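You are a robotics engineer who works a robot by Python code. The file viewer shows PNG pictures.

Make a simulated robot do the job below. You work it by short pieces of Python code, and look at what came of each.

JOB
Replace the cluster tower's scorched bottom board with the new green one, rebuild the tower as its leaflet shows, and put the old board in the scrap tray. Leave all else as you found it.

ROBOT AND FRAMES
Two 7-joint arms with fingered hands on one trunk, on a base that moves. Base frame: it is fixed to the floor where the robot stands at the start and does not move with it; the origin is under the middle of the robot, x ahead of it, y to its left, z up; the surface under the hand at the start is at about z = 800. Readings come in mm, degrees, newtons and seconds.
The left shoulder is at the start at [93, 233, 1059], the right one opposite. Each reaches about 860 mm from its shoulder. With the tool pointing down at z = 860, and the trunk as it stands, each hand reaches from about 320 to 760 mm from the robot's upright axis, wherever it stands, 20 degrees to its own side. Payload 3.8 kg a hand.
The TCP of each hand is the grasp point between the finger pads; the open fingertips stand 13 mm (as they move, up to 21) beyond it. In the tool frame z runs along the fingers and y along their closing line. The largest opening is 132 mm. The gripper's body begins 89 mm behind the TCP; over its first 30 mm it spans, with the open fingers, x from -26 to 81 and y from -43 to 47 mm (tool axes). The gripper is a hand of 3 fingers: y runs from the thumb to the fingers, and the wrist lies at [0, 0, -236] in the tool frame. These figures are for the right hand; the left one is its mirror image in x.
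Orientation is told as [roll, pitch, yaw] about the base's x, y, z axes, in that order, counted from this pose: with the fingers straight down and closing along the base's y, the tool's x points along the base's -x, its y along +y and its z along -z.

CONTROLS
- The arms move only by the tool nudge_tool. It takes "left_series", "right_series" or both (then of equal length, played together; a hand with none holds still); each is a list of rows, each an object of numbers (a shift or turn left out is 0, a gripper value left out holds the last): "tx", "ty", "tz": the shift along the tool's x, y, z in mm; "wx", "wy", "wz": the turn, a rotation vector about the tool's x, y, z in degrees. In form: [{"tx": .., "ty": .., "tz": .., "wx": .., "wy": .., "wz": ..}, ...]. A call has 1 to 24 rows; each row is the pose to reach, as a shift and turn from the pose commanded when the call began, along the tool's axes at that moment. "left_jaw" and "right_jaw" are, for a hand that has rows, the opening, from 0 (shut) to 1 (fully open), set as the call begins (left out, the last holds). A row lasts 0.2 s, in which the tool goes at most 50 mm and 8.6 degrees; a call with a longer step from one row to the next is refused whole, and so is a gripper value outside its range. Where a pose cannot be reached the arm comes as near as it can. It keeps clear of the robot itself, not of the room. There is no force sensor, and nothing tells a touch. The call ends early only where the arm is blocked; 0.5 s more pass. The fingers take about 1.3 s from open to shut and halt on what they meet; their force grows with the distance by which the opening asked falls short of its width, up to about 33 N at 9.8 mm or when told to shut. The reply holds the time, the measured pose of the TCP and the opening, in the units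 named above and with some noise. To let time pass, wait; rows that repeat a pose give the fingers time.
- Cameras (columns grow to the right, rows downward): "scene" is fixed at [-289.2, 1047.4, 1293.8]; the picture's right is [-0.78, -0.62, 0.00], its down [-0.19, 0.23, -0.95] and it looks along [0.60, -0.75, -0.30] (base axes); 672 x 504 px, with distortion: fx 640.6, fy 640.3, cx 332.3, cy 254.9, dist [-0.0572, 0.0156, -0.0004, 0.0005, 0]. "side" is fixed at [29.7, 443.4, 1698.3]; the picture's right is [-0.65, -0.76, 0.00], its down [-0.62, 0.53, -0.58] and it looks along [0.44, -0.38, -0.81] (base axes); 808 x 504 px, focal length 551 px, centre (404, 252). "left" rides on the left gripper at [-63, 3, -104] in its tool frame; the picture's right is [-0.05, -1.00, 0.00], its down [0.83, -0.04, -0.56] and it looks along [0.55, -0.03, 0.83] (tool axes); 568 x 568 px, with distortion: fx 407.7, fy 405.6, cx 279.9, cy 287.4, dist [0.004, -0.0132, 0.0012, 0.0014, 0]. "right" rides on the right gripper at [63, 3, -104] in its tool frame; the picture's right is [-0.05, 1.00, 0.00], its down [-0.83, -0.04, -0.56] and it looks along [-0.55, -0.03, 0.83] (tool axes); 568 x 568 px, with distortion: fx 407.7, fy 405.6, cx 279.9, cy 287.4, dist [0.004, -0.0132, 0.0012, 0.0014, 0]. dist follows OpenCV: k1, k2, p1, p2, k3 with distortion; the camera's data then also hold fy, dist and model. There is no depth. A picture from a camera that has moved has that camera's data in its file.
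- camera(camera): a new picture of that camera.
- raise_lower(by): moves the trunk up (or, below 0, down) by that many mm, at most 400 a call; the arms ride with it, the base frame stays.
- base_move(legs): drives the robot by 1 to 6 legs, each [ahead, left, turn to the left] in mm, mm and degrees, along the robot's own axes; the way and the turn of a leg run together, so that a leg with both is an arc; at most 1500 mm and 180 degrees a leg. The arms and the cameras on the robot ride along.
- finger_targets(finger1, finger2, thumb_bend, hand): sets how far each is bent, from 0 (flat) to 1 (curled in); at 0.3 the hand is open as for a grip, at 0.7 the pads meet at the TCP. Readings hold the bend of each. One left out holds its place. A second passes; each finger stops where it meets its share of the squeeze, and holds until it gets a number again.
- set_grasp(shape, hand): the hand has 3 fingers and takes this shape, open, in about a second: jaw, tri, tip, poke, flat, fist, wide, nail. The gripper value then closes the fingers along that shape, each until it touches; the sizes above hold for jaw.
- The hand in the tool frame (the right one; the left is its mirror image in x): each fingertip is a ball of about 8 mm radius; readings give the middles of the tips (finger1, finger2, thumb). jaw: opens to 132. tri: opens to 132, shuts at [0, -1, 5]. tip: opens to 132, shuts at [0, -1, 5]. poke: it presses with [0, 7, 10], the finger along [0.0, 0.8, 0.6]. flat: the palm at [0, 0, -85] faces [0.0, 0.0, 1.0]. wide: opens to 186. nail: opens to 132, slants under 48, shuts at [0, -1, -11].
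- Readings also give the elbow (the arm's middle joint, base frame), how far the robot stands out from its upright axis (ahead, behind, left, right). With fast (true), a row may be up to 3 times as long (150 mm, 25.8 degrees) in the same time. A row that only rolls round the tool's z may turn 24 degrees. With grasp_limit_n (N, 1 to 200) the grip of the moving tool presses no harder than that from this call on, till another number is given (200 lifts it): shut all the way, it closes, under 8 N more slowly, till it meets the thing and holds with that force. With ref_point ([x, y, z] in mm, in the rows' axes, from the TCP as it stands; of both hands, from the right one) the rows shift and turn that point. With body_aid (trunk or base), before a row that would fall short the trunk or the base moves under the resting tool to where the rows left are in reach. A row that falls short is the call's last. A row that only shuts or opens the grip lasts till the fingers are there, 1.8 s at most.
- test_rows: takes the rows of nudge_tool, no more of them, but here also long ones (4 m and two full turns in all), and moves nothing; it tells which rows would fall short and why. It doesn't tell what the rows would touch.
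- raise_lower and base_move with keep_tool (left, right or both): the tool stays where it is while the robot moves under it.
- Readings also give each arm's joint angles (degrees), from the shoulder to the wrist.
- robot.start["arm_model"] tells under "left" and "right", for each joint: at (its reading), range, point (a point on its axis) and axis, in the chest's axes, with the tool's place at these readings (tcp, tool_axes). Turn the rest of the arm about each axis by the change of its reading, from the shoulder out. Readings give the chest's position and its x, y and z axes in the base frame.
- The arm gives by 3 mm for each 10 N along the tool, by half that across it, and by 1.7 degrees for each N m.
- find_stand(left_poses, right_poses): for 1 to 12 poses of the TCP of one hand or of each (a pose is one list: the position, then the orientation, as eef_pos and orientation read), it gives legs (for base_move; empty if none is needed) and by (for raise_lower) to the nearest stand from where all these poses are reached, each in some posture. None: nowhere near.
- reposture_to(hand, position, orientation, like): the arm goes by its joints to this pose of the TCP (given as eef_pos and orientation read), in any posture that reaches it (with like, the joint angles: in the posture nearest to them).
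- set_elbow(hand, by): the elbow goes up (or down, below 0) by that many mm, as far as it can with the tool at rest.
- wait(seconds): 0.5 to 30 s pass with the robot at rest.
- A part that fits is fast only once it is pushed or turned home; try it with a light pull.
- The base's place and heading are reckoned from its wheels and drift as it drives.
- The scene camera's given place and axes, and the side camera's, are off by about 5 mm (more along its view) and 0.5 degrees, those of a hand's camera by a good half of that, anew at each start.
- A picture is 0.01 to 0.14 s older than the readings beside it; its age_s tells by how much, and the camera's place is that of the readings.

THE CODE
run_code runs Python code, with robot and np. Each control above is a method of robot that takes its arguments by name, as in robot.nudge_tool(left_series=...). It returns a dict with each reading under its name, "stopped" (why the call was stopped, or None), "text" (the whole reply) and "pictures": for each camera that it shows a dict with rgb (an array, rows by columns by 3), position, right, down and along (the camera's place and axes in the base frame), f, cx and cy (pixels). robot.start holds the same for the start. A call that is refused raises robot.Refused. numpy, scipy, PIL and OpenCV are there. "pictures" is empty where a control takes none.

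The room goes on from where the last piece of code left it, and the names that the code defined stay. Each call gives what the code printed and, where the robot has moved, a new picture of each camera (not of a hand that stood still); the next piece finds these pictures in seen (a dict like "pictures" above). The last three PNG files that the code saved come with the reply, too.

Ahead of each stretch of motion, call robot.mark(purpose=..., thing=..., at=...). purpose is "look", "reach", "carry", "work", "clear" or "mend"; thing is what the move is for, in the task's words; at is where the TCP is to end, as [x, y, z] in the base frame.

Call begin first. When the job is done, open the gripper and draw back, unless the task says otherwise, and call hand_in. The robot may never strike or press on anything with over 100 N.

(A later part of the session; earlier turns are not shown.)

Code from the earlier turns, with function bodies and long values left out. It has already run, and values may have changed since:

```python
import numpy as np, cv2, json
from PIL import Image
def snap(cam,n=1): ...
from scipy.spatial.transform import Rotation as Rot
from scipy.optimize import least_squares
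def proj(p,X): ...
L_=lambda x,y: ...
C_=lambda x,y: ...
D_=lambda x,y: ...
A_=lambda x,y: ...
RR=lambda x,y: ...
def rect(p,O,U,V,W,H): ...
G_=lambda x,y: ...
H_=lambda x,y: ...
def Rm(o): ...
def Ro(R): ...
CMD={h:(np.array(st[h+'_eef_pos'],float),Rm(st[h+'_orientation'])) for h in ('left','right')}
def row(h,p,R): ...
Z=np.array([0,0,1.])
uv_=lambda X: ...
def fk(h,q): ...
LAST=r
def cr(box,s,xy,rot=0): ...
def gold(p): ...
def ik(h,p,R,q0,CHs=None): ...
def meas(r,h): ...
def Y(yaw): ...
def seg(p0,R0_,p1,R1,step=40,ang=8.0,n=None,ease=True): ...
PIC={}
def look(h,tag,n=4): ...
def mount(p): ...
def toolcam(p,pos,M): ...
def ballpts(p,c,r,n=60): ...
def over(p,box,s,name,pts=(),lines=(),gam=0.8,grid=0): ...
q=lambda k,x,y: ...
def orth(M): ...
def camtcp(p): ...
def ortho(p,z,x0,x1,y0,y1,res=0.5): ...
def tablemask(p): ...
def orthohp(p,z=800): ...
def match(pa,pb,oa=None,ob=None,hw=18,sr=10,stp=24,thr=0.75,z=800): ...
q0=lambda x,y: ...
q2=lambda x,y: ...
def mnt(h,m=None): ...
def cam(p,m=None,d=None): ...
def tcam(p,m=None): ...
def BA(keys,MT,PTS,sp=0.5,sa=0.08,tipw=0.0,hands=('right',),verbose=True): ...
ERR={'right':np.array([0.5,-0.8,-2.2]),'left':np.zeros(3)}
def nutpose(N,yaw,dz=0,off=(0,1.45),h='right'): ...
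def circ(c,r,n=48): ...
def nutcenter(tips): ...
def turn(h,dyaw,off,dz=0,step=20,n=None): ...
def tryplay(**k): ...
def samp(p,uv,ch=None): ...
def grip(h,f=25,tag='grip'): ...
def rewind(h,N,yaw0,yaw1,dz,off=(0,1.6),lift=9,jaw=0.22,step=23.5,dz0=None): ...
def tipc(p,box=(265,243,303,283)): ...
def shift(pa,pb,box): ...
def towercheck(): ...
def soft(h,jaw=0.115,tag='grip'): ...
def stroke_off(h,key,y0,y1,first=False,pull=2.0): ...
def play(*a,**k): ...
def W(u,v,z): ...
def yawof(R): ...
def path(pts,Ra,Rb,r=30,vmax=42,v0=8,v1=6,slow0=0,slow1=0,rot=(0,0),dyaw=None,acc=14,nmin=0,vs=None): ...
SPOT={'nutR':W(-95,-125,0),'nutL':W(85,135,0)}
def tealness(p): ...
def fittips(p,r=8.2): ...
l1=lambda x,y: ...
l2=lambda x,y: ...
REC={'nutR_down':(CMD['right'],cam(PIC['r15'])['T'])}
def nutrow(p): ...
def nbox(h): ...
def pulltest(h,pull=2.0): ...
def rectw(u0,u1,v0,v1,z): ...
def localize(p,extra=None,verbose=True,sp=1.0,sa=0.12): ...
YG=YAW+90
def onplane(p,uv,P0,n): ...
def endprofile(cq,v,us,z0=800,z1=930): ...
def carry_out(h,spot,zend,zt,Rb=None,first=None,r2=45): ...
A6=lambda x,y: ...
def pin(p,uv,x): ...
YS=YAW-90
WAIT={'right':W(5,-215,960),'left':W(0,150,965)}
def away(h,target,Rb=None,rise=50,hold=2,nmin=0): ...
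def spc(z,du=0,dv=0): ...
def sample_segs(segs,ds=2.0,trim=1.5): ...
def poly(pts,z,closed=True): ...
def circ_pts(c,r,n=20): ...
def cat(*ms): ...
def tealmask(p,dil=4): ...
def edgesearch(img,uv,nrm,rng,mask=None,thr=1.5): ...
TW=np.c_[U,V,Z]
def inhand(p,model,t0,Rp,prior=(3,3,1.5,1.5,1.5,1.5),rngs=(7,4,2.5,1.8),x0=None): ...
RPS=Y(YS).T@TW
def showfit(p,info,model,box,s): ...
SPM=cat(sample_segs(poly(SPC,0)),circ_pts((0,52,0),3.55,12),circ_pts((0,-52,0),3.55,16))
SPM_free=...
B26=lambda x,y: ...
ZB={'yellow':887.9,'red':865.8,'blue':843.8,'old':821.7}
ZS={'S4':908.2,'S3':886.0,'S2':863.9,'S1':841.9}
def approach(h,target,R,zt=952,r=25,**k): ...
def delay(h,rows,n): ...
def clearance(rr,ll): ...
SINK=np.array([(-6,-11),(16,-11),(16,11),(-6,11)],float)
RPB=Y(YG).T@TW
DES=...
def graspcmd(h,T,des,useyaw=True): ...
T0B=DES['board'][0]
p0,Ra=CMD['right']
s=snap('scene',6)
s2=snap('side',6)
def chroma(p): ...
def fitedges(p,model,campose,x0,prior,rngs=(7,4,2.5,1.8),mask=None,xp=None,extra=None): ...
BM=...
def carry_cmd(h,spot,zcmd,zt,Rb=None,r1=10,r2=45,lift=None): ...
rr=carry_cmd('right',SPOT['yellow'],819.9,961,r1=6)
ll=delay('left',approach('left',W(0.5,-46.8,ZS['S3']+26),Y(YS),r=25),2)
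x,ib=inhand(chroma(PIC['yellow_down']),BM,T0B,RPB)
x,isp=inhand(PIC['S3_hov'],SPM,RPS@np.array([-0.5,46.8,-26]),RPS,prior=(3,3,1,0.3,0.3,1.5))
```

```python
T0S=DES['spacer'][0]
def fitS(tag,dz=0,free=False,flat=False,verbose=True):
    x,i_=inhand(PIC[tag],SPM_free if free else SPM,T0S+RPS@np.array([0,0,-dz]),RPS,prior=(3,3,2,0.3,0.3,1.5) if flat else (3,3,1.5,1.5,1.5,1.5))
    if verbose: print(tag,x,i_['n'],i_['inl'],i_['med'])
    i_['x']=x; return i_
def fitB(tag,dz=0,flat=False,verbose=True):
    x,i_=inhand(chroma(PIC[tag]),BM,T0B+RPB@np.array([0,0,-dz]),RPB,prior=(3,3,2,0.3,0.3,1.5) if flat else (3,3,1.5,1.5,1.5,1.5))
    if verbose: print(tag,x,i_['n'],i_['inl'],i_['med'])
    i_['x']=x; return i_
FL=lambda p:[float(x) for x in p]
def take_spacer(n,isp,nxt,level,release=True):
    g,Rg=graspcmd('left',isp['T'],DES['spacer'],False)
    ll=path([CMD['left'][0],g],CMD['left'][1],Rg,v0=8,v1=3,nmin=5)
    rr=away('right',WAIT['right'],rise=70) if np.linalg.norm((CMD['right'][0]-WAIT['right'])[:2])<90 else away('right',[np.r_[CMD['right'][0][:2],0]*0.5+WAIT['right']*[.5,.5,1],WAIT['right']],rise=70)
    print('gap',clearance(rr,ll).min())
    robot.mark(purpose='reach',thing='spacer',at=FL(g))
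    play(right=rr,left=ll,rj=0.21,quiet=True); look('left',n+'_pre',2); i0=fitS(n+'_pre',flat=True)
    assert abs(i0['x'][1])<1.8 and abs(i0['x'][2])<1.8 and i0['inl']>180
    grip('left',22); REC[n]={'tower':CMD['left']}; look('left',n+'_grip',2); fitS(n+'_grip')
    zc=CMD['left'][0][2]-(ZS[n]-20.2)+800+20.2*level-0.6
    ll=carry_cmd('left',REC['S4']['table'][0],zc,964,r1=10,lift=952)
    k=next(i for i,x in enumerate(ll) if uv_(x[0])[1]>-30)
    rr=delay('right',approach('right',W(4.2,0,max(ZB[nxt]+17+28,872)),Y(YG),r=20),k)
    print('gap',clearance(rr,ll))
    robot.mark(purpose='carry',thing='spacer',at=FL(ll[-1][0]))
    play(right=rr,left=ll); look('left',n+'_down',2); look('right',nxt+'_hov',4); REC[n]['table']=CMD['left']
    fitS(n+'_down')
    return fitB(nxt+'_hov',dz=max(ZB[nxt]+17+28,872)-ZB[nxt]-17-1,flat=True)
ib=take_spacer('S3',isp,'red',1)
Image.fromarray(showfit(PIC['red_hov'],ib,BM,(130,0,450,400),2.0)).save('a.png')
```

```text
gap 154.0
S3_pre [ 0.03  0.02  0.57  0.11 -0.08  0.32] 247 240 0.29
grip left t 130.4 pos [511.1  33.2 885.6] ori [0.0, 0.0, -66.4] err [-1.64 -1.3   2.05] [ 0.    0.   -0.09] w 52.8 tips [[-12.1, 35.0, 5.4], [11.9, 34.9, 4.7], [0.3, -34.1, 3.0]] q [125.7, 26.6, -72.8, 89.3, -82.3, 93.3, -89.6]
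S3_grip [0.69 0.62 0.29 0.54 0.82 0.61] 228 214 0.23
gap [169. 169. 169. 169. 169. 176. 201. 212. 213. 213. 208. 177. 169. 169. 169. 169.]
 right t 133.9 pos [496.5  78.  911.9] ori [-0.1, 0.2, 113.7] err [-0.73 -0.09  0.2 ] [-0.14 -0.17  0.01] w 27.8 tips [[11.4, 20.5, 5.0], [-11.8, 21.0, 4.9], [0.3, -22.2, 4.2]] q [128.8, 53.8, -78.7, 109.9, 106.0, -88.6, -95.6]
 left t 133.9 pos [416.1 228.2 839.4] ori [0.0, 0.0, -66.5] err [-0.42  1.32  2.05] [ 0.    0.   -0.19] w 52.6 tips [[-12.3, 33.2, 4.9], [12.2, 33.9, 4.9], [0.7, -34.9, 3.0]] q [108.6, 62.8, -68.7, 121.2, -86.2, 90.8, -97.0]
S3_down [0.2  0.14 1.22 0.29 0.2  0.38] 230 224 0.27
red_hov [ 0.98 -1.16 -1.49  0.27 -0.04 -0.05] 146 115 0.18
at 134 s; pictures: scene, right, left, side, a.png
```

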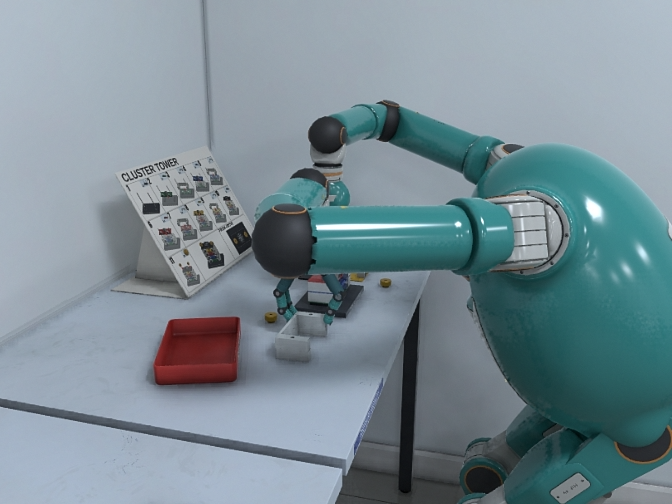

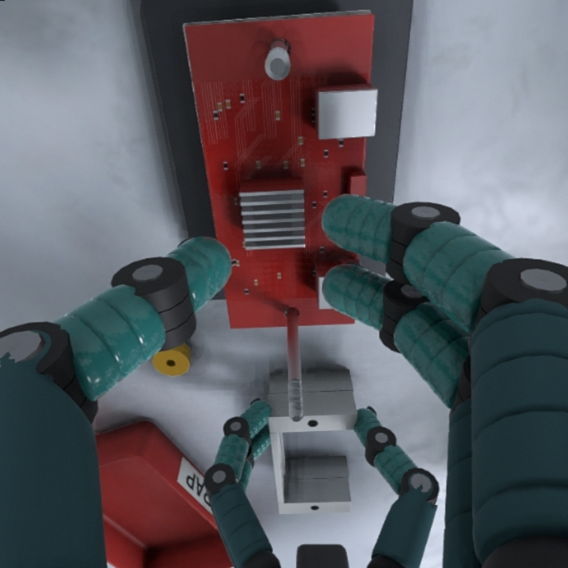

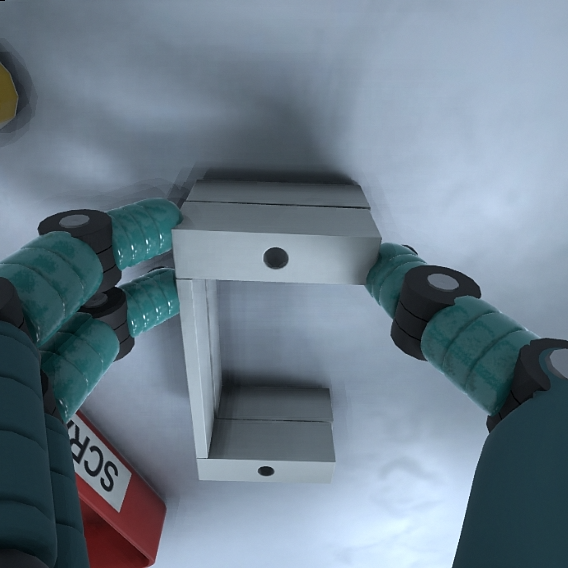

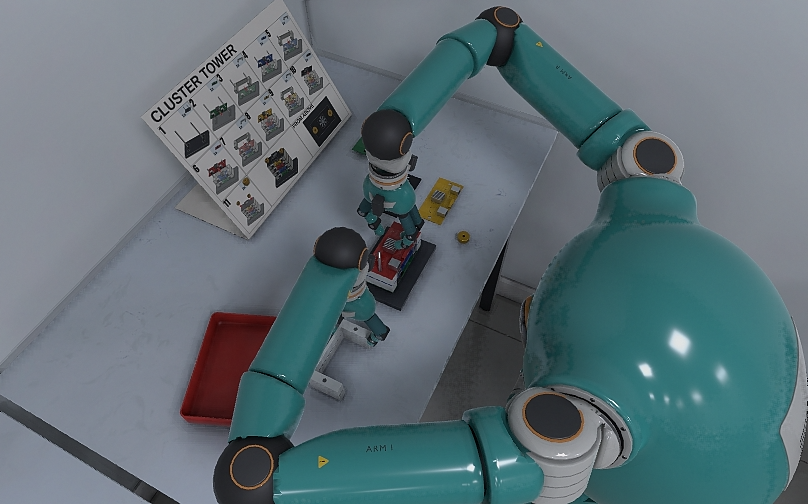

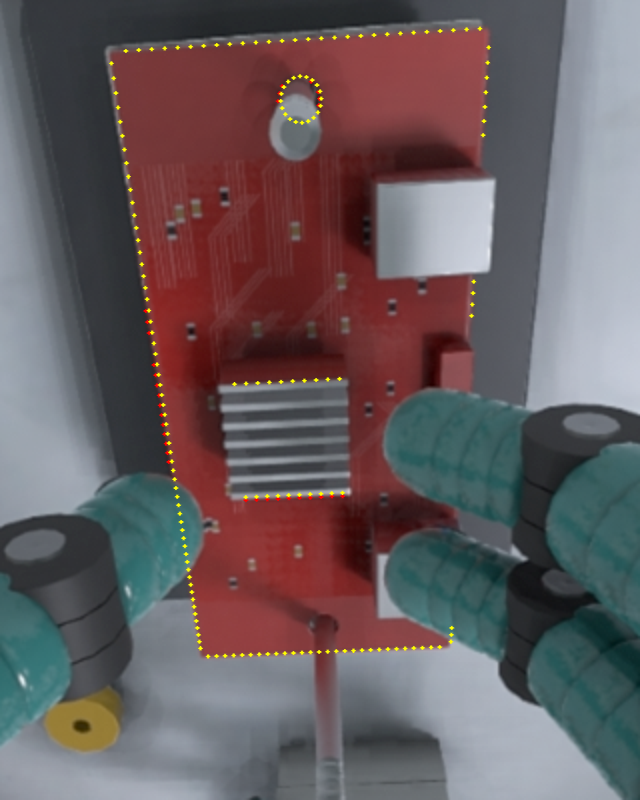

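```python
SPOT['blue']=W(84,-320,0)
def take_board(n,ib,nxt,zspot=800.0):
    g,Rg=graspcmd('right',ib['T'],DES['board'],False)
    rr=path([CMD['right'][0],g],CMD['right'][1],Rg,v0=8,v1=3,nmin=5)
    ll=away('left',WAIT['left'],rise=50)
    robot.mark(purpose='reach',thing=n+' board',at=FL(g))
    play(right=rr,left=ll,lj=0.53,quiet=True); look('right',n+'_pre',2); i0=fitB(n+'_pre',flat=True)
    assert abs(i0['x'][1])<1.8 and abs(i0['x'][2])<1.6 and i0['inl']>90
    grip('right',15); REC[n]={'tower':CMD['right']}; look('right',n+'_grip',2); fitB(n+'_grip')
    zc=CMD['right'][0][2]-(ZB[n]-1.9)+zspot-0.6
    rr=carry_cmd('right',SPOT[n],zc,961,r1=10,lift=950)
    k=next(i for i,x in enumerate(rr) if np.linalg.norm(uv_(x[0])[:2]-[4,0])>20)
    ll=delay('left',approach('left',W(0.5,-46.8,ZS[nxt]+26),Y(YS),r=25),k)
    print('gap',clearance(rr,ll))
    robot.mark(purpose='carry',thing=n+' board',at=FL(rr[-1][0]))
    play(right=rr,left=ll); look('right',n+'_down',2); look('left',nxt+'_hov',4); REC[n]['table']=CMD['right']
    print('elbow',uv_(LAST['right_elbow'])); fitB(n+'_down')
    return fitS(nxt+'_hov',dz=26,flat=True)
ERR['left']=np.array([-1.0,-1.1,1.5])
isp=take_board('red',ib,'S2')
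Image.fromarray(showfit(PIC['S2_hov'],isp,SPM,(130,120,430,480),2.0)).save('a.png')
```

```text
red_pre [-0.44  1.52  0.51  0.28  0.07 -0.03] 142 124 0.13
grip right t 136.7 pos [498.1  76.5 882.9] ori [-0.1, 0.2, 113.7] err [-0.49 -0.92 -0.31] [-0.14 -0.17  0.01] w 20.2 tips [[12.3, 15.6, 4.9], [-12.3, 15.5, 5.0], [0.1, -17.2, 3.0]] q [125.0, 53.4, -80.4, 111.1, 102.2, -85.9, -95.2]
red_grip [ 0.31  1.6   1.3  -0.37  0.08  0.25] 144 124 0.21
gap [186. 186. 186. 186. 186. 183. 187. 187. 192. 203. 207. 196. 196. 196. 196. 196.]
 right t 140.2 pos [709.7  17.9 818. ] ori [-0.1, 0.2, 113.7] err [ 0.73  0.09 -0.71] [-0.14 -0.17  0.01] w 20.0 tips [[12.3, 15.6, 4.9], [-12.3, 15.5, 5.0], [0.5, -16.8, 2.5]] q [114.5, 57.4, -82.8, 77.1, 97.0, -83.8, -135.3]
 left t 140.2 pos [513.2  33.7 888.9] ori [-0.2, 0.0, -66.4] err [-0.44 -0.84  0.5 ] [-0.08  0.18 -0.09] w 69.2 tips [[-12.0, 42.9, 5.3], [12.9, 42.4, 5.4], [0.2, -43.4, 3.6]] q [125.3, 26.4, -72.7, 88.6, -82.4, 93.4, -90.1]
elbow [ -57.02 -331.85 1082.5 ]
red_down [ 0.18  2.22  1.01  0.29 -0.8  -1.33] 144 136 0.13
S2_hov [-1.28  0.08  1.51  0.03  0.03  0.51] 249 240 0.18
at 140 s; pictures: scene, right, left, side, a.png
```

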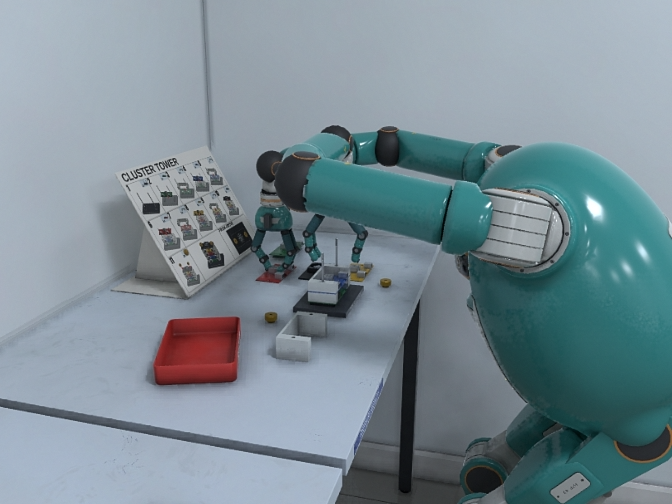

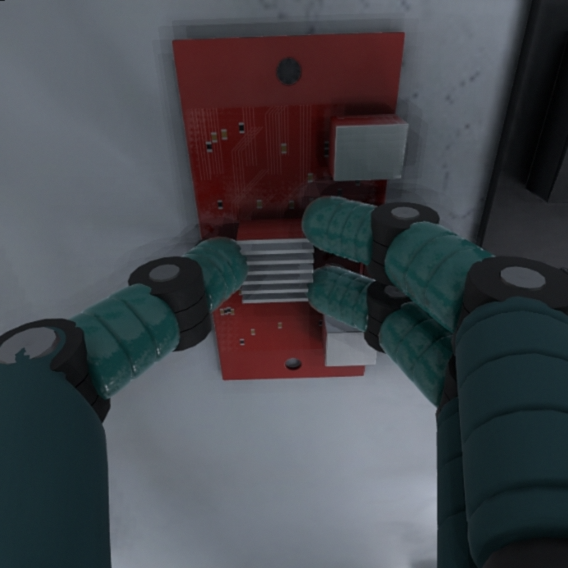

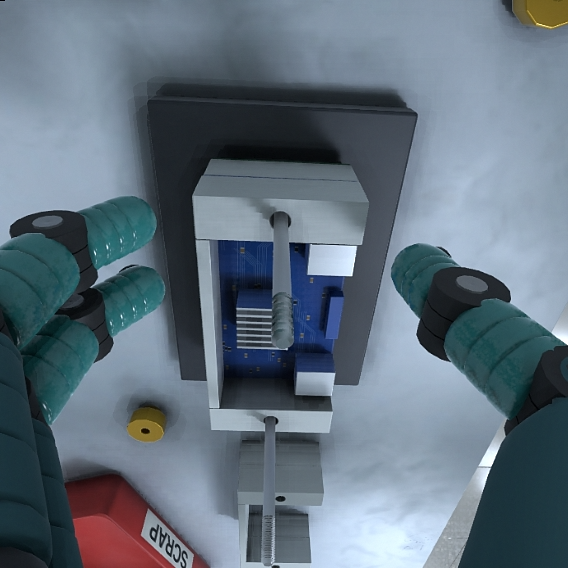

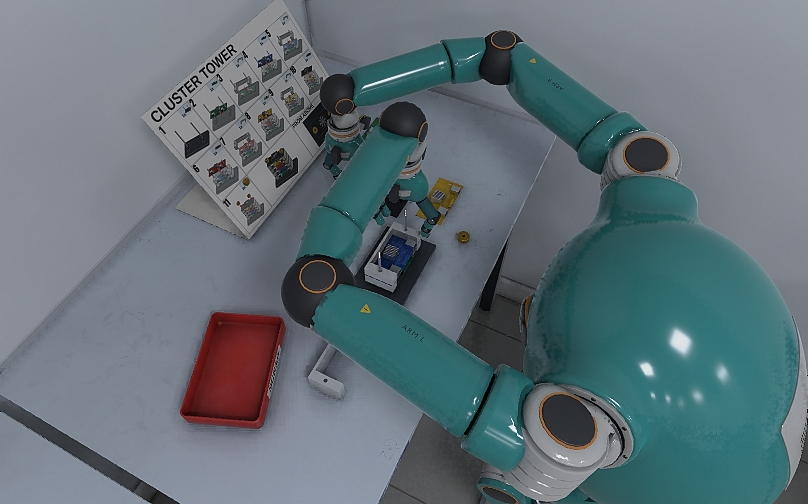

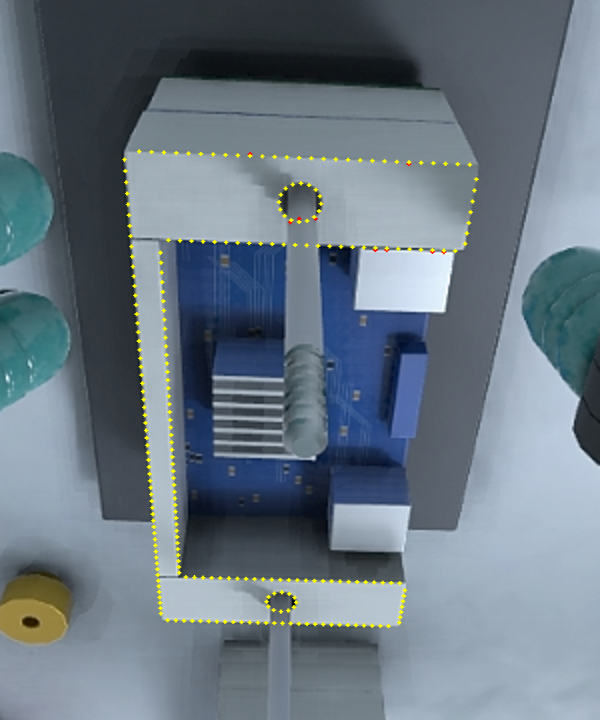

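```python
def take_spacer(n,isp,nxt,level):
    g,Rg=graspcmd('left',isp['T'],DES['spacer'],False)
    ll=path([CMD['left'][0],g],CMD['left'][1],Rg,v0=8,v1=3,nmin=5)
    rr=away('right',WAIT['right'],rise=110)
    print('gap',clearance(rr,ll).min())
    robot.mark(purpose='reach',thing='spacer',at=FL(g))
    play(right=rr,left=ll,rj=0.21,quiet=True); look('left',n+'_pre',2); i0=fitS(n+'_pre',flat=True)
    assert abs(i0['x'][1])<1.8 and abs(i0['x'][2])<1.8 and i0['inl']>180
    grip('left',22); REC[n]={'tower':CMD['left']}; look('left',n+'_grip',2); fitS(n+'_grip')
    zc=CMD['left'][0][2]-(ZS[n]-20.2)+800+20.2*level-0.1
    ll=carry_cmd('left',REC['S4']['table'][0],zc,964,r1=10,lift=952)
    k=next(i for i,x in enumerate(ll) if uv_(x[0])[1]>-30)
    rr=delay('right',approach('right',W(4.2,0,ZB[nxt]+17+20),Y(YG),r=20),k)
    print('gap',clearance(rr,ll))
    robot.mark(purpose='carry',thing='spacer',at=FL(ll[-1][0]))
    play(right=rr,left=ll); look('left',n+'_down',2); look('right',nxt+'_hov',4); REC[n]['table']=CMD['left']
    fitS(n+'_down')
    return fitB(nxt+'_hov',dz=20,flat=True)
ERR['right']=np.array([-0.3,-0.6,-0.3])
ib=take_spacer('S2',isp,'blue',2)
Image.fromarray(showfit(PIC['blue_hov'],ib,BM,(130,0,450,400),2.0)).save('a.png')
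```

```text
gap 157.0
S2_pre [-0.3   0.07  0.26  0.13 -0.08  0.51] 249 242 0.21
grip left t 144.2 pos [512.4  33.5 863.7] ori [-0.1, 0.1, -66.4] err [-0.04 -0.6  -0.21] [ 0.05  0.13 -0.09] w 52.4 tips [[-11.2, 35.0, 4.7], [12.0, 35.3, 5.6], [0.3, -34.3, 4.3]] q [123.1, 25.9, -74.2, 89.6, -84.6, 91.4, -89.6]
S2_grip [0.25 0.45 0.12 0.35 0.51 0.84] 225 214 0.22
gap [169. 169. 169. 169. 169. 169. 169. 179. 191. 193. 195. 195. 181. 169. 169. 169. 169.]
 right t 148.1 pos [494.8  78.3 879.8] ori [0.0, 0.2, 113.7] err [-2.73 -0.09 -1.3 ] [-0.18 -0.08  0.01] w 28.7 tips [[12.5, 22.4, 5.5], [-11.9, 21.2, 4.3], [0.5, -23.1, 4.3]] q [125.7, 53.1, -81.1, 111.3, 102.4, -85.3, -94.8]
 left t 148.1 pos [417.5 225.7 861.4] ori [-0.1, 0.1, -66.4] err [ 0.98 -1.18  0.89] [ 0.05  0.13 -0.09] w 0.1 tips [[-12.6, 1.5, 3.0], [12.7, 0.8, 4.2], [-0.1, -1.3, 2.1]] q [110.0, 62.7, -67.1, 120.4, -83.7, 92.7, -97.1]
S2_down [-0.15  2.05 -1.22  2.15  2.91  1.16] 33 28 0.11
blue_hov [ 2.06 -1.32  0.89 -0.06 -0.03  0.83] 133 101 0.32
at 148 s; pictures: scene, right, left, side, a.png
```

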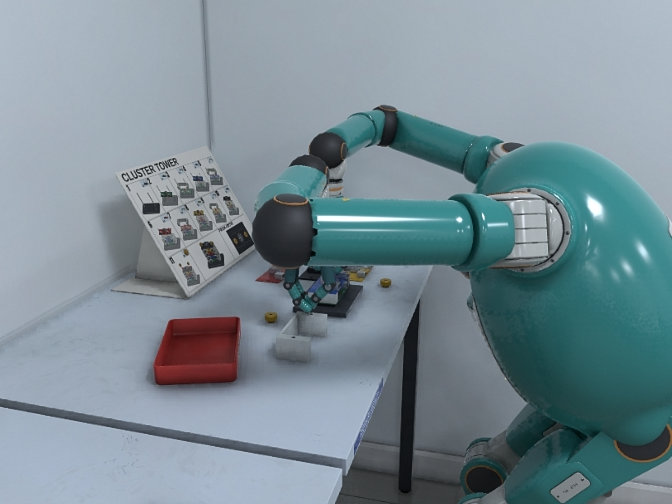

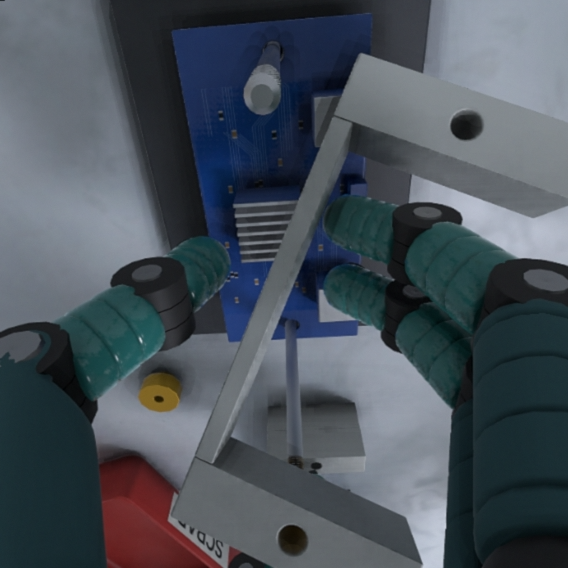

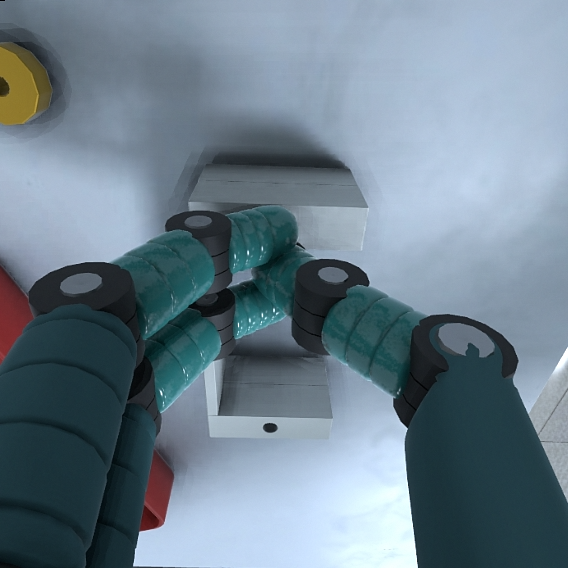

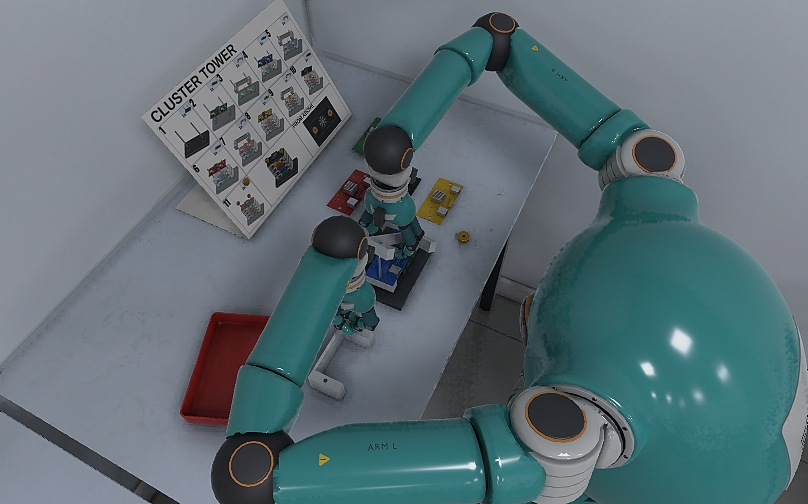

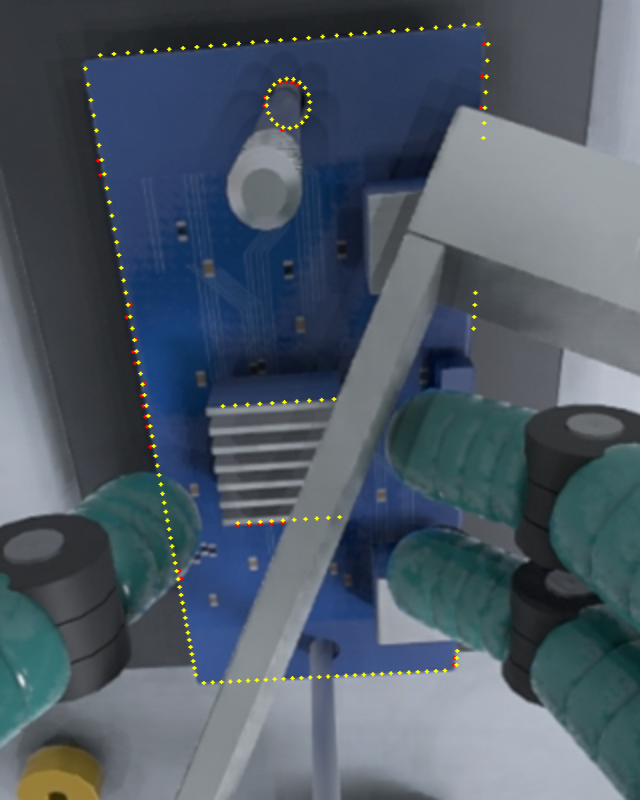

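```python
p=look('right','mis0',8); tc=tcam(p)
obj=np.array([(29,-60,0),(29,-44,0),(24,-44,0),(0,-52,0),(29,44,0),(24,44,0),(29,60,0),(0,52,0)],float)
img=np.array([(360,52),(335,116),(352,121),(466,124),(195,457),(216,463),(174,515),(293,540)],float)
def pnp(tc,obj,img,t0,R_):
    f=lambda x:(proj(tc,x[:3]+Rot.from_rotvec(x[3:]).apply(obj@R_.T))-img).ravel()
    s=least_squares(f,np.r_[t0,0,0,0]); return s.x[:3],Rot.from_rotvec(s.x[3:]).as_matrix()@R_,s.fun
t,R_,e=pnp(tc,obj,img,np.array([0,20,-30.]),RPB@Rot.from_euler('z',-25,degrees=True).as_matrix()); print(e)
x,im_=inhand(p,SPM,t,R_,prior=(3,3,3,3,3,3),rngs=(4,2.5,1.8)); t,R_=im_['T']; print(x,im_['n'],im_['inl'])
ib=fitB('mis0',dz=20,flat=True); cq=localize(p); Tt,TR=cq['T']; print('tcp',uv_(Tt))
Xw=lambda P_:uv_(Tt+(t+np.array(P_,float)@R_.T)@TR.T)
print('in tool: wall mid',t+R_@[26.5,0,0],'ends',t+R_@[26.5,-44,0],t+R_@[26.5,44,0])
print('holes top',Xw([(0,52,0),(0,-52,0)]),'bottom',Xw([(0,52,-20),(0,-52,-20)]))
print('euler (tower frame)',Rot.from_matrix(TW.T@TR@R_).as_euler('xyz',degrees=True))
Image.fromarray(showfit(p,im_,SPM,(0,0,568,568),2)).save('a.png')
s=snap('scene',6); s2=snap('side',6)
Image.fromarray(np.hstack([over(s,(275,240,375,340),7,None),over(s2,(345,200,445,300),7,None)])).save('b.png'); towercheck()
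print(LAST['right_fingertips'])
```

```text
[-0.76 -0.02 -1.62 -0.29  1.38  1.52  1.03 -0.37  1.27 -1.52 -1.21  1.32 -1.64  0.07  1.43 -0.71]
[ 0.32 -0.01  0.18  0.73 -0.92 -0.17] 197 166
mis0 [ 2.42 -1.33  1.02 -0.14 -0.03  1.05] 136 100 0.28
n 4 d [ 0.09  0.37 -0.8   0.   -0.01 -0.02] med 0.33 true [495.21  78.18 880.49] true-cmd [-2.31 -0.21 -0.61] true-read [ 0.41 -0.12  0.69]
tcp [  2.51   1.17 880.49]
in tool: wall mid [  7.56  -1.14 -23.32] ends [41.01 17.27 -1.45] [-25.89 -19.55 -45.19]
holes top [[  1.54  41.49 937.38]
 [-42.08 -37.9  886.28]] bottom [[ -0.07  52.89 921.03]
 [-43.7  -26.49 869.93]]
euler (tower frame) [ 31.01  17.51 -18.54]
[('side FL', 'x'), ('side NL', array([ 0.17, -0.3 ], dtype=float32), 0.99), ('side NR', 'x'), ('scene FL', array([-0.24, -0.16], dtype=float32), 0.63), ('scene NL', array([-0. , -0.1], dtype=float32), 1.0), ('scene NR', array([-1.04,  0.45], dtype=float32), 0.88)]
[[12.5, 22.4, 5.5], [-11.9, 21.2, 4.3], [0.5, -23.1, 4.3]]
at 148 s; pictures: a.png, b.png
```

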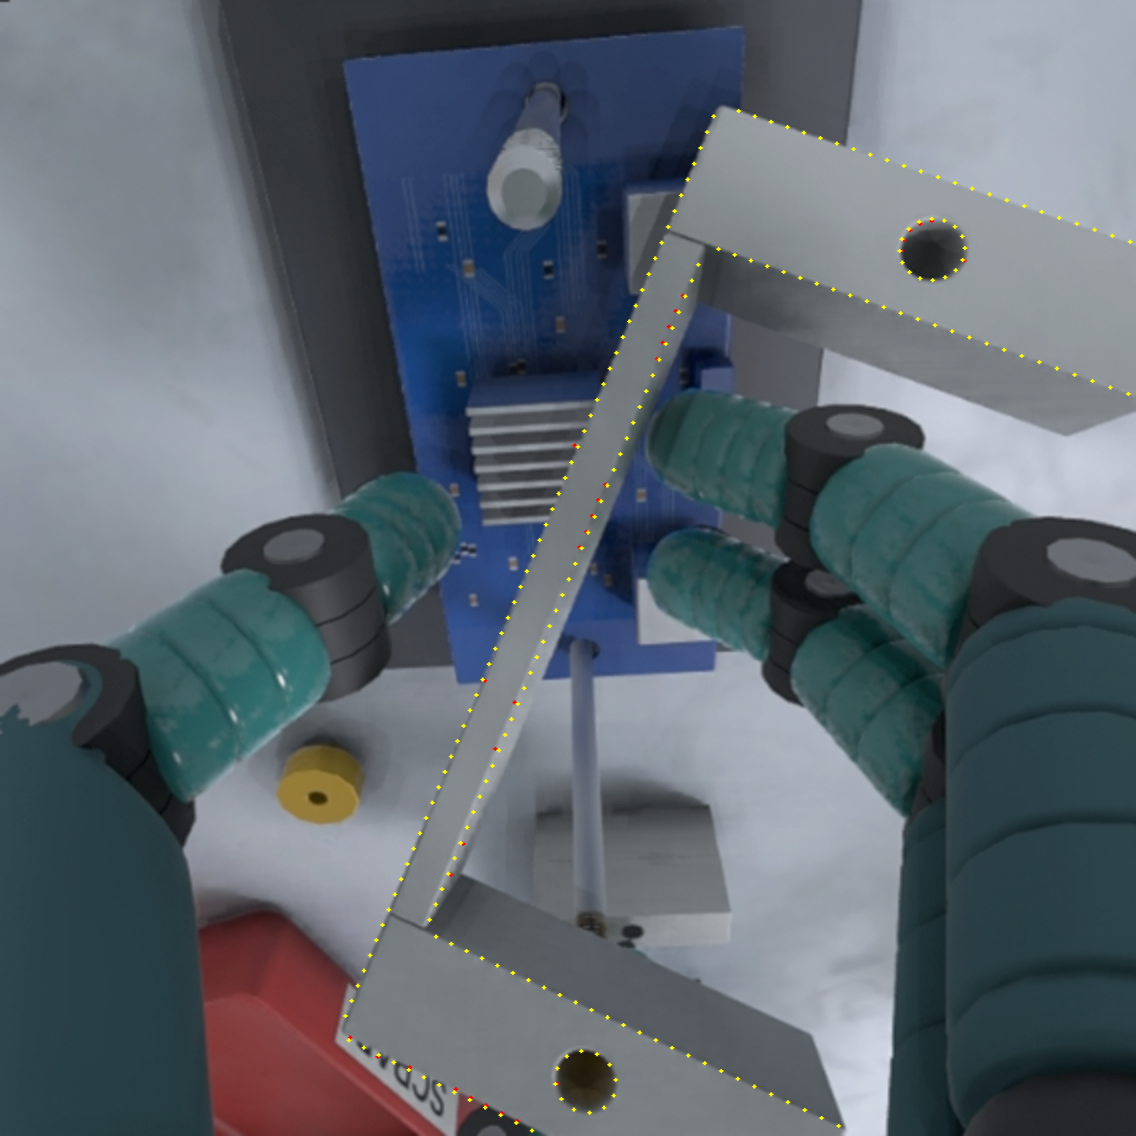

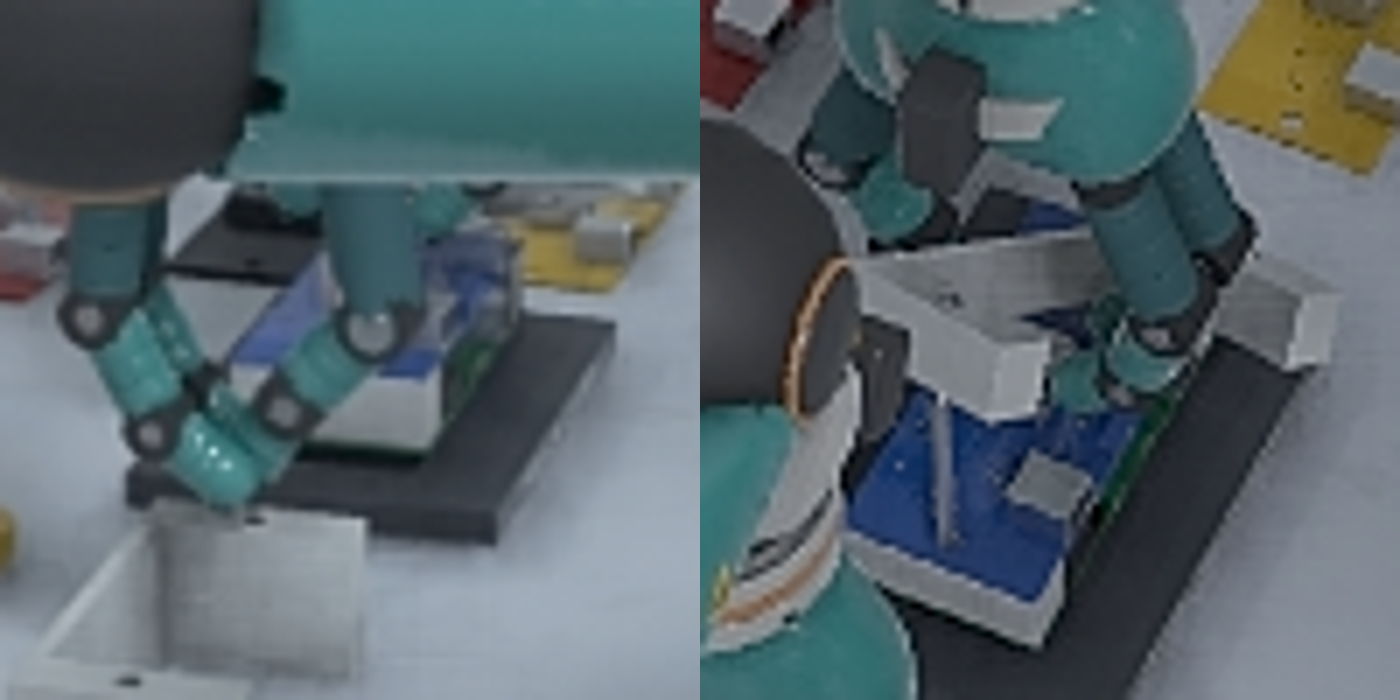

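```python
SP_T=(Tt+TR@t,TR@R_)   # spacer pose, base frame (localized)
HAND_T=(Tt.copy(),TR.copy())
BOXES=[((24,-44,-20.2),(29,44,0)),((-29,-60,-20.2),(29,-44,0)),((-29,44,-20.2),(29,60,0))]
def dbox(Pp):
    return np.min([np.linalg.norm(np.maximum(np.maximum(np.array(a)-Pp,Pp-np.array(b)),0),axis=1) for a,b in BOXES],0)
def fingers(op):
    f=(op-15)/21.0   # 0 at nut grip, 1 at lid grip
    F=lambda x:np.array([(x,15+10*f,5),(x,29.1+8.8*f,-15-f),(x,40.9+5*f,-45.7-1.6*f),(x,28,-88)])
    Tm=np.array([(0,-16.1-10.3*f,4),(0,-26.1-8.7*f,-17.7),(0,-45.3-4.7*f,-45.3-f),(0,-28,-88)])
    out=[]
    for ch in (F(12),F(-12),Tm):
        s_=np.linspace(0,3,46); out.append((np.array([np.interp(s_,range(4),ch[:,k]) for k in range(3)]).T,np.interp(s_,[0,0.7,1,1.3,1.7,2,2.3,3],[8.2,9,11.5,10,10.5,13,12,12])))
    return out
def gaps(HT,op,ST):
    o=[]
    for P_,r_ in fingers(op):
        Pp=((HT[0]+P_@HT[1].T)-ST[0])@ST[1]; d_=dbox(Pp)-r_; o.append((d_.min().round(1),int(d_.argmin())))
    return o
print('now',gaps(HAND_T,28.7,SP_T))
print('part axes in tool\n',R_)
# aligned grasp: tool x=-v, y=-u, z=-z of the part ; tips 7 mm below the wall's top
for dv in (0,8):
    Rg=SP_T[1]@RPB.T; pg=SP_T[0]+SP_T[1]@np.array([26.0,dv,-7+4.6])
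    print('goal',uv_(pg),Ro(Rg),gaps((pg,Rg),28.7,SP_T))
    print([min(g_[0] for g_ in gaps(x,28.7,SP_T)) for x in seg(*HAND_T,pg,Rg,n=8)])
off=CMD['right'][0]-HAND_T[0]
print(robot.test_rows(right_series=[row('right',pg+off,Rg)])['text'][:150])
a,b=PIC['blue_hov'],look('right','mis1',2); print('still?',shift(a,b,(330,40,560,200)))
```

```text
now [(np.float64(0.2), 0), (np.float64(13.9), 0), (np.float64(13.1), 15)]
part axes in tool
 [[ 0.3  -0.76  0.58]
 [-0.9  -0.42 -0.08]
 [ 0.3  -0.5  -0.81]]
goal [  3.04  -4.72 902.04] [ 20.21 -29.43  84.9 ] [(np.float64(11.3), 0), (np.float64(11.3), 0), (np.float64(11.6), 0)]
[np.float64(1.5), np.float64(2.9), np.float64(4.4), np.float64(5.9), np.float64(7.3), np.float64(8.7), np.float64(10.0), np.float64(11.3)]
goal [  6.4    1.39 905.97] [ 20.21 -29.43  84.9 ] [(np.float64(11.3), 0), (np.float64(11.3), 0), (np.float64(11.6), 0)]
[np.float64(1.5), np.float64(2.9), np.float64(4.4), np.float64(5.9), np.float64(7.3), np.float64(8.7), np.float64(10.0), np.float64(11.3)]
every row is in reach
right fingertips at the last pose, as now bent (base frame): [[478.0, 70.0, 903.0], [480.0, 91.0, 914.0], [522.0, 84.0, 896.0]]
still? (array([-0.,  0.], dtype=float32), 1.0)
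at 148 s; pictures: scene, side
```

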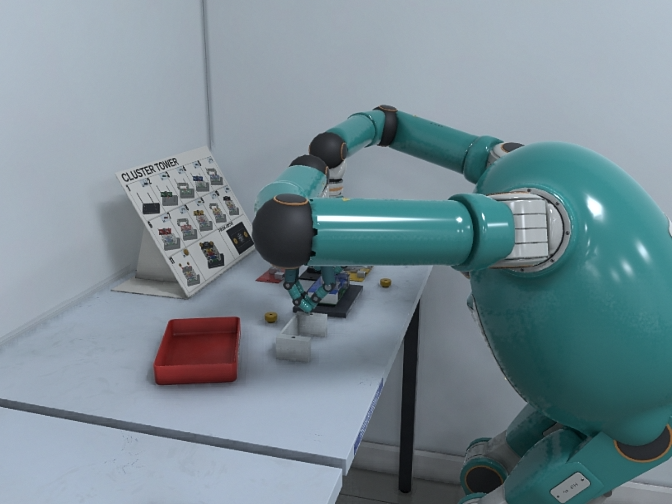

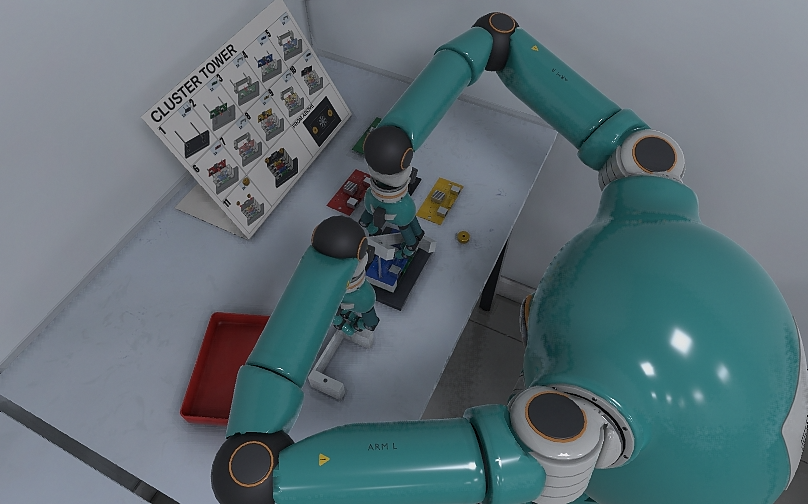

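```python
f1=np.array([12.2,21.6,5.2]); P0=((HAND_T[0]+HAND_T[1]@f1)-SP_T[0])@SP_T[1]; print('finger 1 in the part frame',P0)
P1=np.array([14.9,-15,-8.0]); Rg=SP_T[1]@RPB.T
rows=[]; w=Rot.from_matrix(HAND_T[1].T@Rg).as_rotvec()
for f in (0.08,0.2,0.34,0.48,0.62,0.76,0.88,0.96,1.0):
    Pk=P0+(P1-P0)*f; Pk[0]=P0[0]+(P1[0]-P0[0])*min(1,2.5*f)
    Rk=HAND_T[1]@Rot.from_rotvec(w*f).as_matrix(); pk=SP_T[0]+SP_T[1]@Pk-Rk@f1
    print(f,[g_[0] for g_ in gaps((pk,Rk),28.7,SP_T)],uv_(pk),'rod in tool',Rk.T@(W(0,-52,925.5)-pk))
    rows.append((pk+off,CMD['right'][1]@HAND_T[1].T@Rk))
robot.mark(purpose='mend',thing='slipped spacer',at=FL(rows[-1][0]))
play(right=rows); p=look('right','mis2',4)
t_=rows and Rk.T@(SP_T[0]-pk)
x,im_=inhand(p,SPM,t_,RPB,prior=(4,4,4,4,4,4),rngs=(12,8,5,3,2)); print(x,im_['n'],im_['inl'],t_@RPB)
Image.fromarray(showfit(p,im_,SPM,(0,0,568,568),2)).save('a.png')
```

```text
finger 1 in the part frame [ 15.92 -27.22 -22.34]
0.08 [np.float64(0.2), np.float64(12.3), np.float64(14.5)] [  3.29   0.38 882.16] rod in tool [ 50.67   2.46 -45.38]
0.2 [np.float64(0.4), np.float64(10.0), np.float64(16.4)] [  4.41  -0.83 884.57] rod in tool [ 46.58   2.4  -46.23]
0.34 [np.float64(0.8), np.float64(7.6), np.float64(17.4)] [  5.62  -2.3  887.23] rod in tool [ 41.97   2.5  -46.89]
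0.48 [np.float64(0.9), np.float64(5.5), np.float64(18.5)] [  6.92  -3.86 889.67] rod in tool [ 37.51   2.94 -47.26]
0.62 [np.float64(0.9), np.float64(4.2), np.float64(19.7)] [  8.26  -5.49 891.91] rod in tool [ 33.25   3.66 -47.34]
0.76 [np.float64(0.9), np.float64(3.0), np.float64(20.7)] [  9.49  -7.1  893.98] rod in tool [ 29.26   4.46 -47.15]
0.88 [np.float64(0.8), np.float64(2.0), np.float64(21.5)] [ 10.45  -8.47 895.63] rod in tool [ 26.05   5.21 -46.8 ]
0.96 [np.float64(0.8), np.float64(1.2), np.float64(21.9)] [ 11.05  -9.37 896.68] rod in tool [ 24.02   5.72 -46.48]
1.0 [np.float64(0.8), np.float64(0.8), np.float64(22.1)] [ 11.33  -9.81 897.18] rod in tool [ 23.04   5.98 -46.3 ]
 right t 150.2 pos [510.7  71.7 897.6] ori [20.1, -29.8, 85.2] err [ 0.69 -0.18 -0.19] [-0.02 -0.19  0.23] w 28.8 tips [[12.5, 22.4, 5.5], [-11.9, 21.2, 4.3], [0.5, -23.1, 4.3]] q [108.6, 74.5, -70.1, 115.6, 117.2, -59.6, -96.3]
[ 1.39 -1.62  5.73 -3.74 -1.66  2.49] 75 37 [-36.5   2.8   2.8]
at 150 s; pictures: scene, right, side, a.png
```

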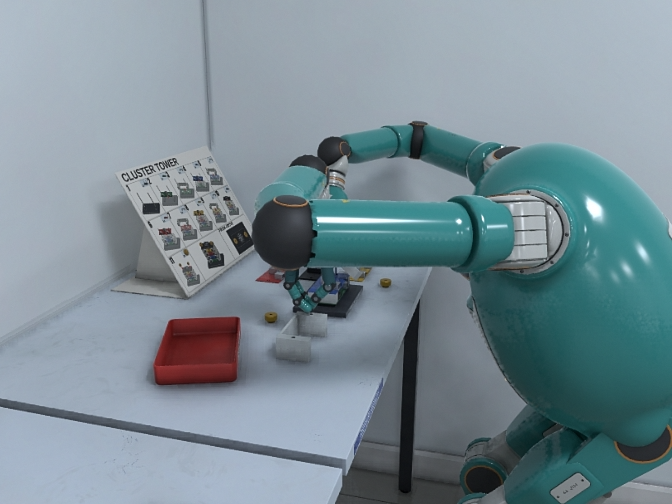

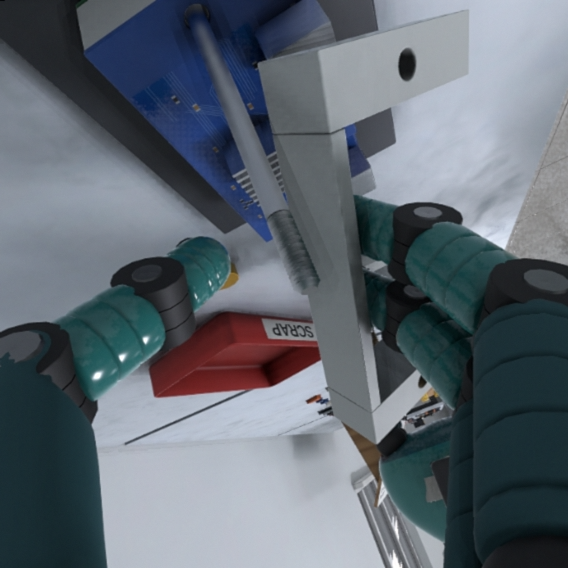

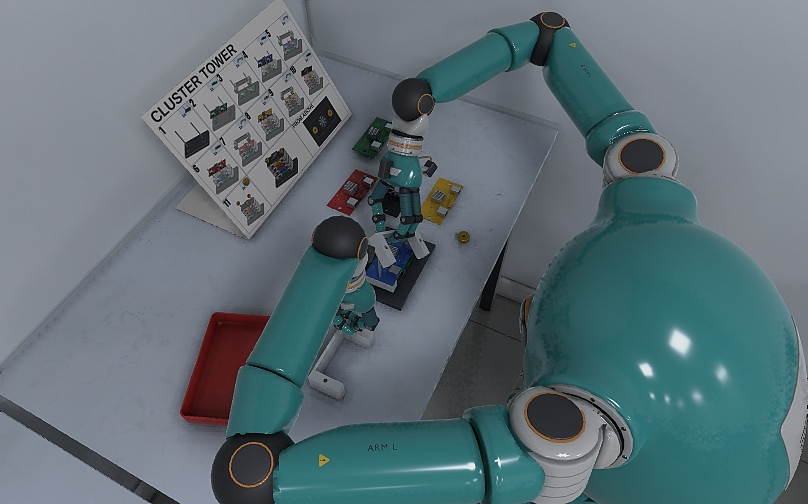

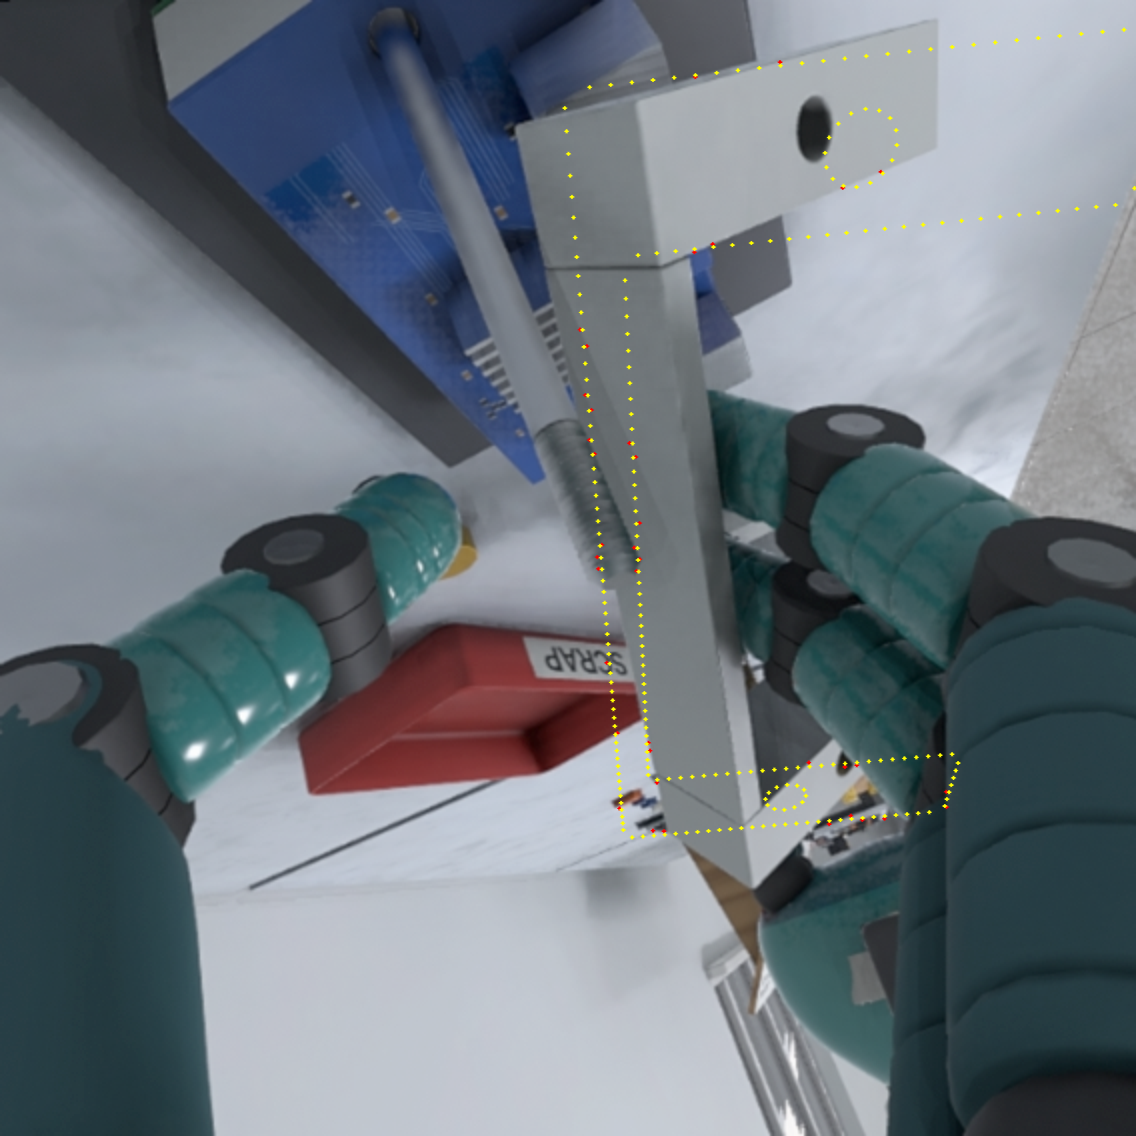

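```python
tc=tcam(p)
obj=np.array([(29,-60,0),(29,-60,-20.2),(-29,-60,0),(-29,-44,0),(29,-44,0),(29,-44,-20.2),(24,-44,0),(0,-52,0),(29,44,0),(29,44,-20.2),(29,60,0),(29,60,-20.2)],float)
img=np.array([(638,100),(516,126),(937,18),(937,148),(660,267),(545,268),(690,258),(814,129),(743,824),(654,776),(752,886),(665,832)],float)/2-0.25
t,R_,e=pnp(tc,obj,img,t_,RPB@Rot.from_euler('y',-35,degrees=True).as_matrix()); print(e)
Tt,TR=cam(p)['T']; HAND_T=(Tt,TR); SP_T=(Tt+TR@t,TR@R_); off=CMD['right'][0]-Tt
print('tcp',uv_(Tt),'axes in tool\n',R_,'rel rot',Rot.from_matrix(RPB.T@R_).as_rotvec(degrees=True))
print('holes top',Xw([(0,52,0),(0,-52,0)]),'bottom',Xw([(0,52,-20),(0,-52,-20)]))
print('corners',Xw([(29,-60,-20.2),(-29,-60,-20.2),(-29,60,-20.2),(29,60,-20.2)]),'com',Xw([(5,0,-10)]))
print('euler',Rot.from_matrix(TW.T@SP_T[1]).as_euler('xyz',degrees=True))
print('gaps',gaps(HAND_T,28.7,SP_T))
print('tips in part',(np.array(LAST['right_fingertips'])-t)@R_)
print('wall in tool',t+np.array([(24,-12,0),(29,0,0),(24,12,0),(24,-12,-20),(29,0,-20),(24,12,-20)])@R_.T)
print(LAST['right_bend'])
s2=snap('side',8); over(s2,(355,205,445,295),10,'a.png')
```

```text
[-0.34  0.22 -1.7   0.69  0.57  0.4  -0.21  0.85  0.85  0.21 -0.89  0.31  1.1  -1.85  0.34  0.23  0.25  0.53 -0.78 -2.78  0.46  1.39  0.34 -0.49]
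tcp [ 14.55 -10.61 897.96] axes in tool
 [[-0.09 -0.99  0.14]
 [-0.74  0.16  0.65]
 [-0.67 -0.05 -0.74]] rel rot [  6.07 -41.64   7.78]
holes top [[ -9.76  45.67 936.33]
 [-37.42 -34.56 876.21]] bottom [[  2.13  52.48 921.76]
 [-25.53 -27.74 861.64]]
corners [[ -5.54 -49.43 867.55]
 [-49.54 -18.26 846.2 ]
 [-17.62  74.31 915.57]
 [ 26.38  43.13 936.92]] com [[-13.85   6.27 900.82]]
euler [ 38.44 -21.6  -35.32]
gaps [(np.float64(-1.0), 8), (np.float64(-3.7), 10), (np.float64(20.6), 0)]
tips in part [[ 13.25 -16.13 -10.86]
 [ 17.06   7.8  -14.25]
 [ 48.72 -11.53 -41.45]]
wall in tool [[  9.06  22.22  -9.95]
 [ -3.21  20.44 -13.88]
 [-14.6   26.06 -11.13]
 [  6.19   9.13   4.91]
 [ -6.08   7.36   0.98]
 [-17.47  12.98   3.72]]
[0.62, 0.61, 0.61]
at 150 s; pictures: a.png
```

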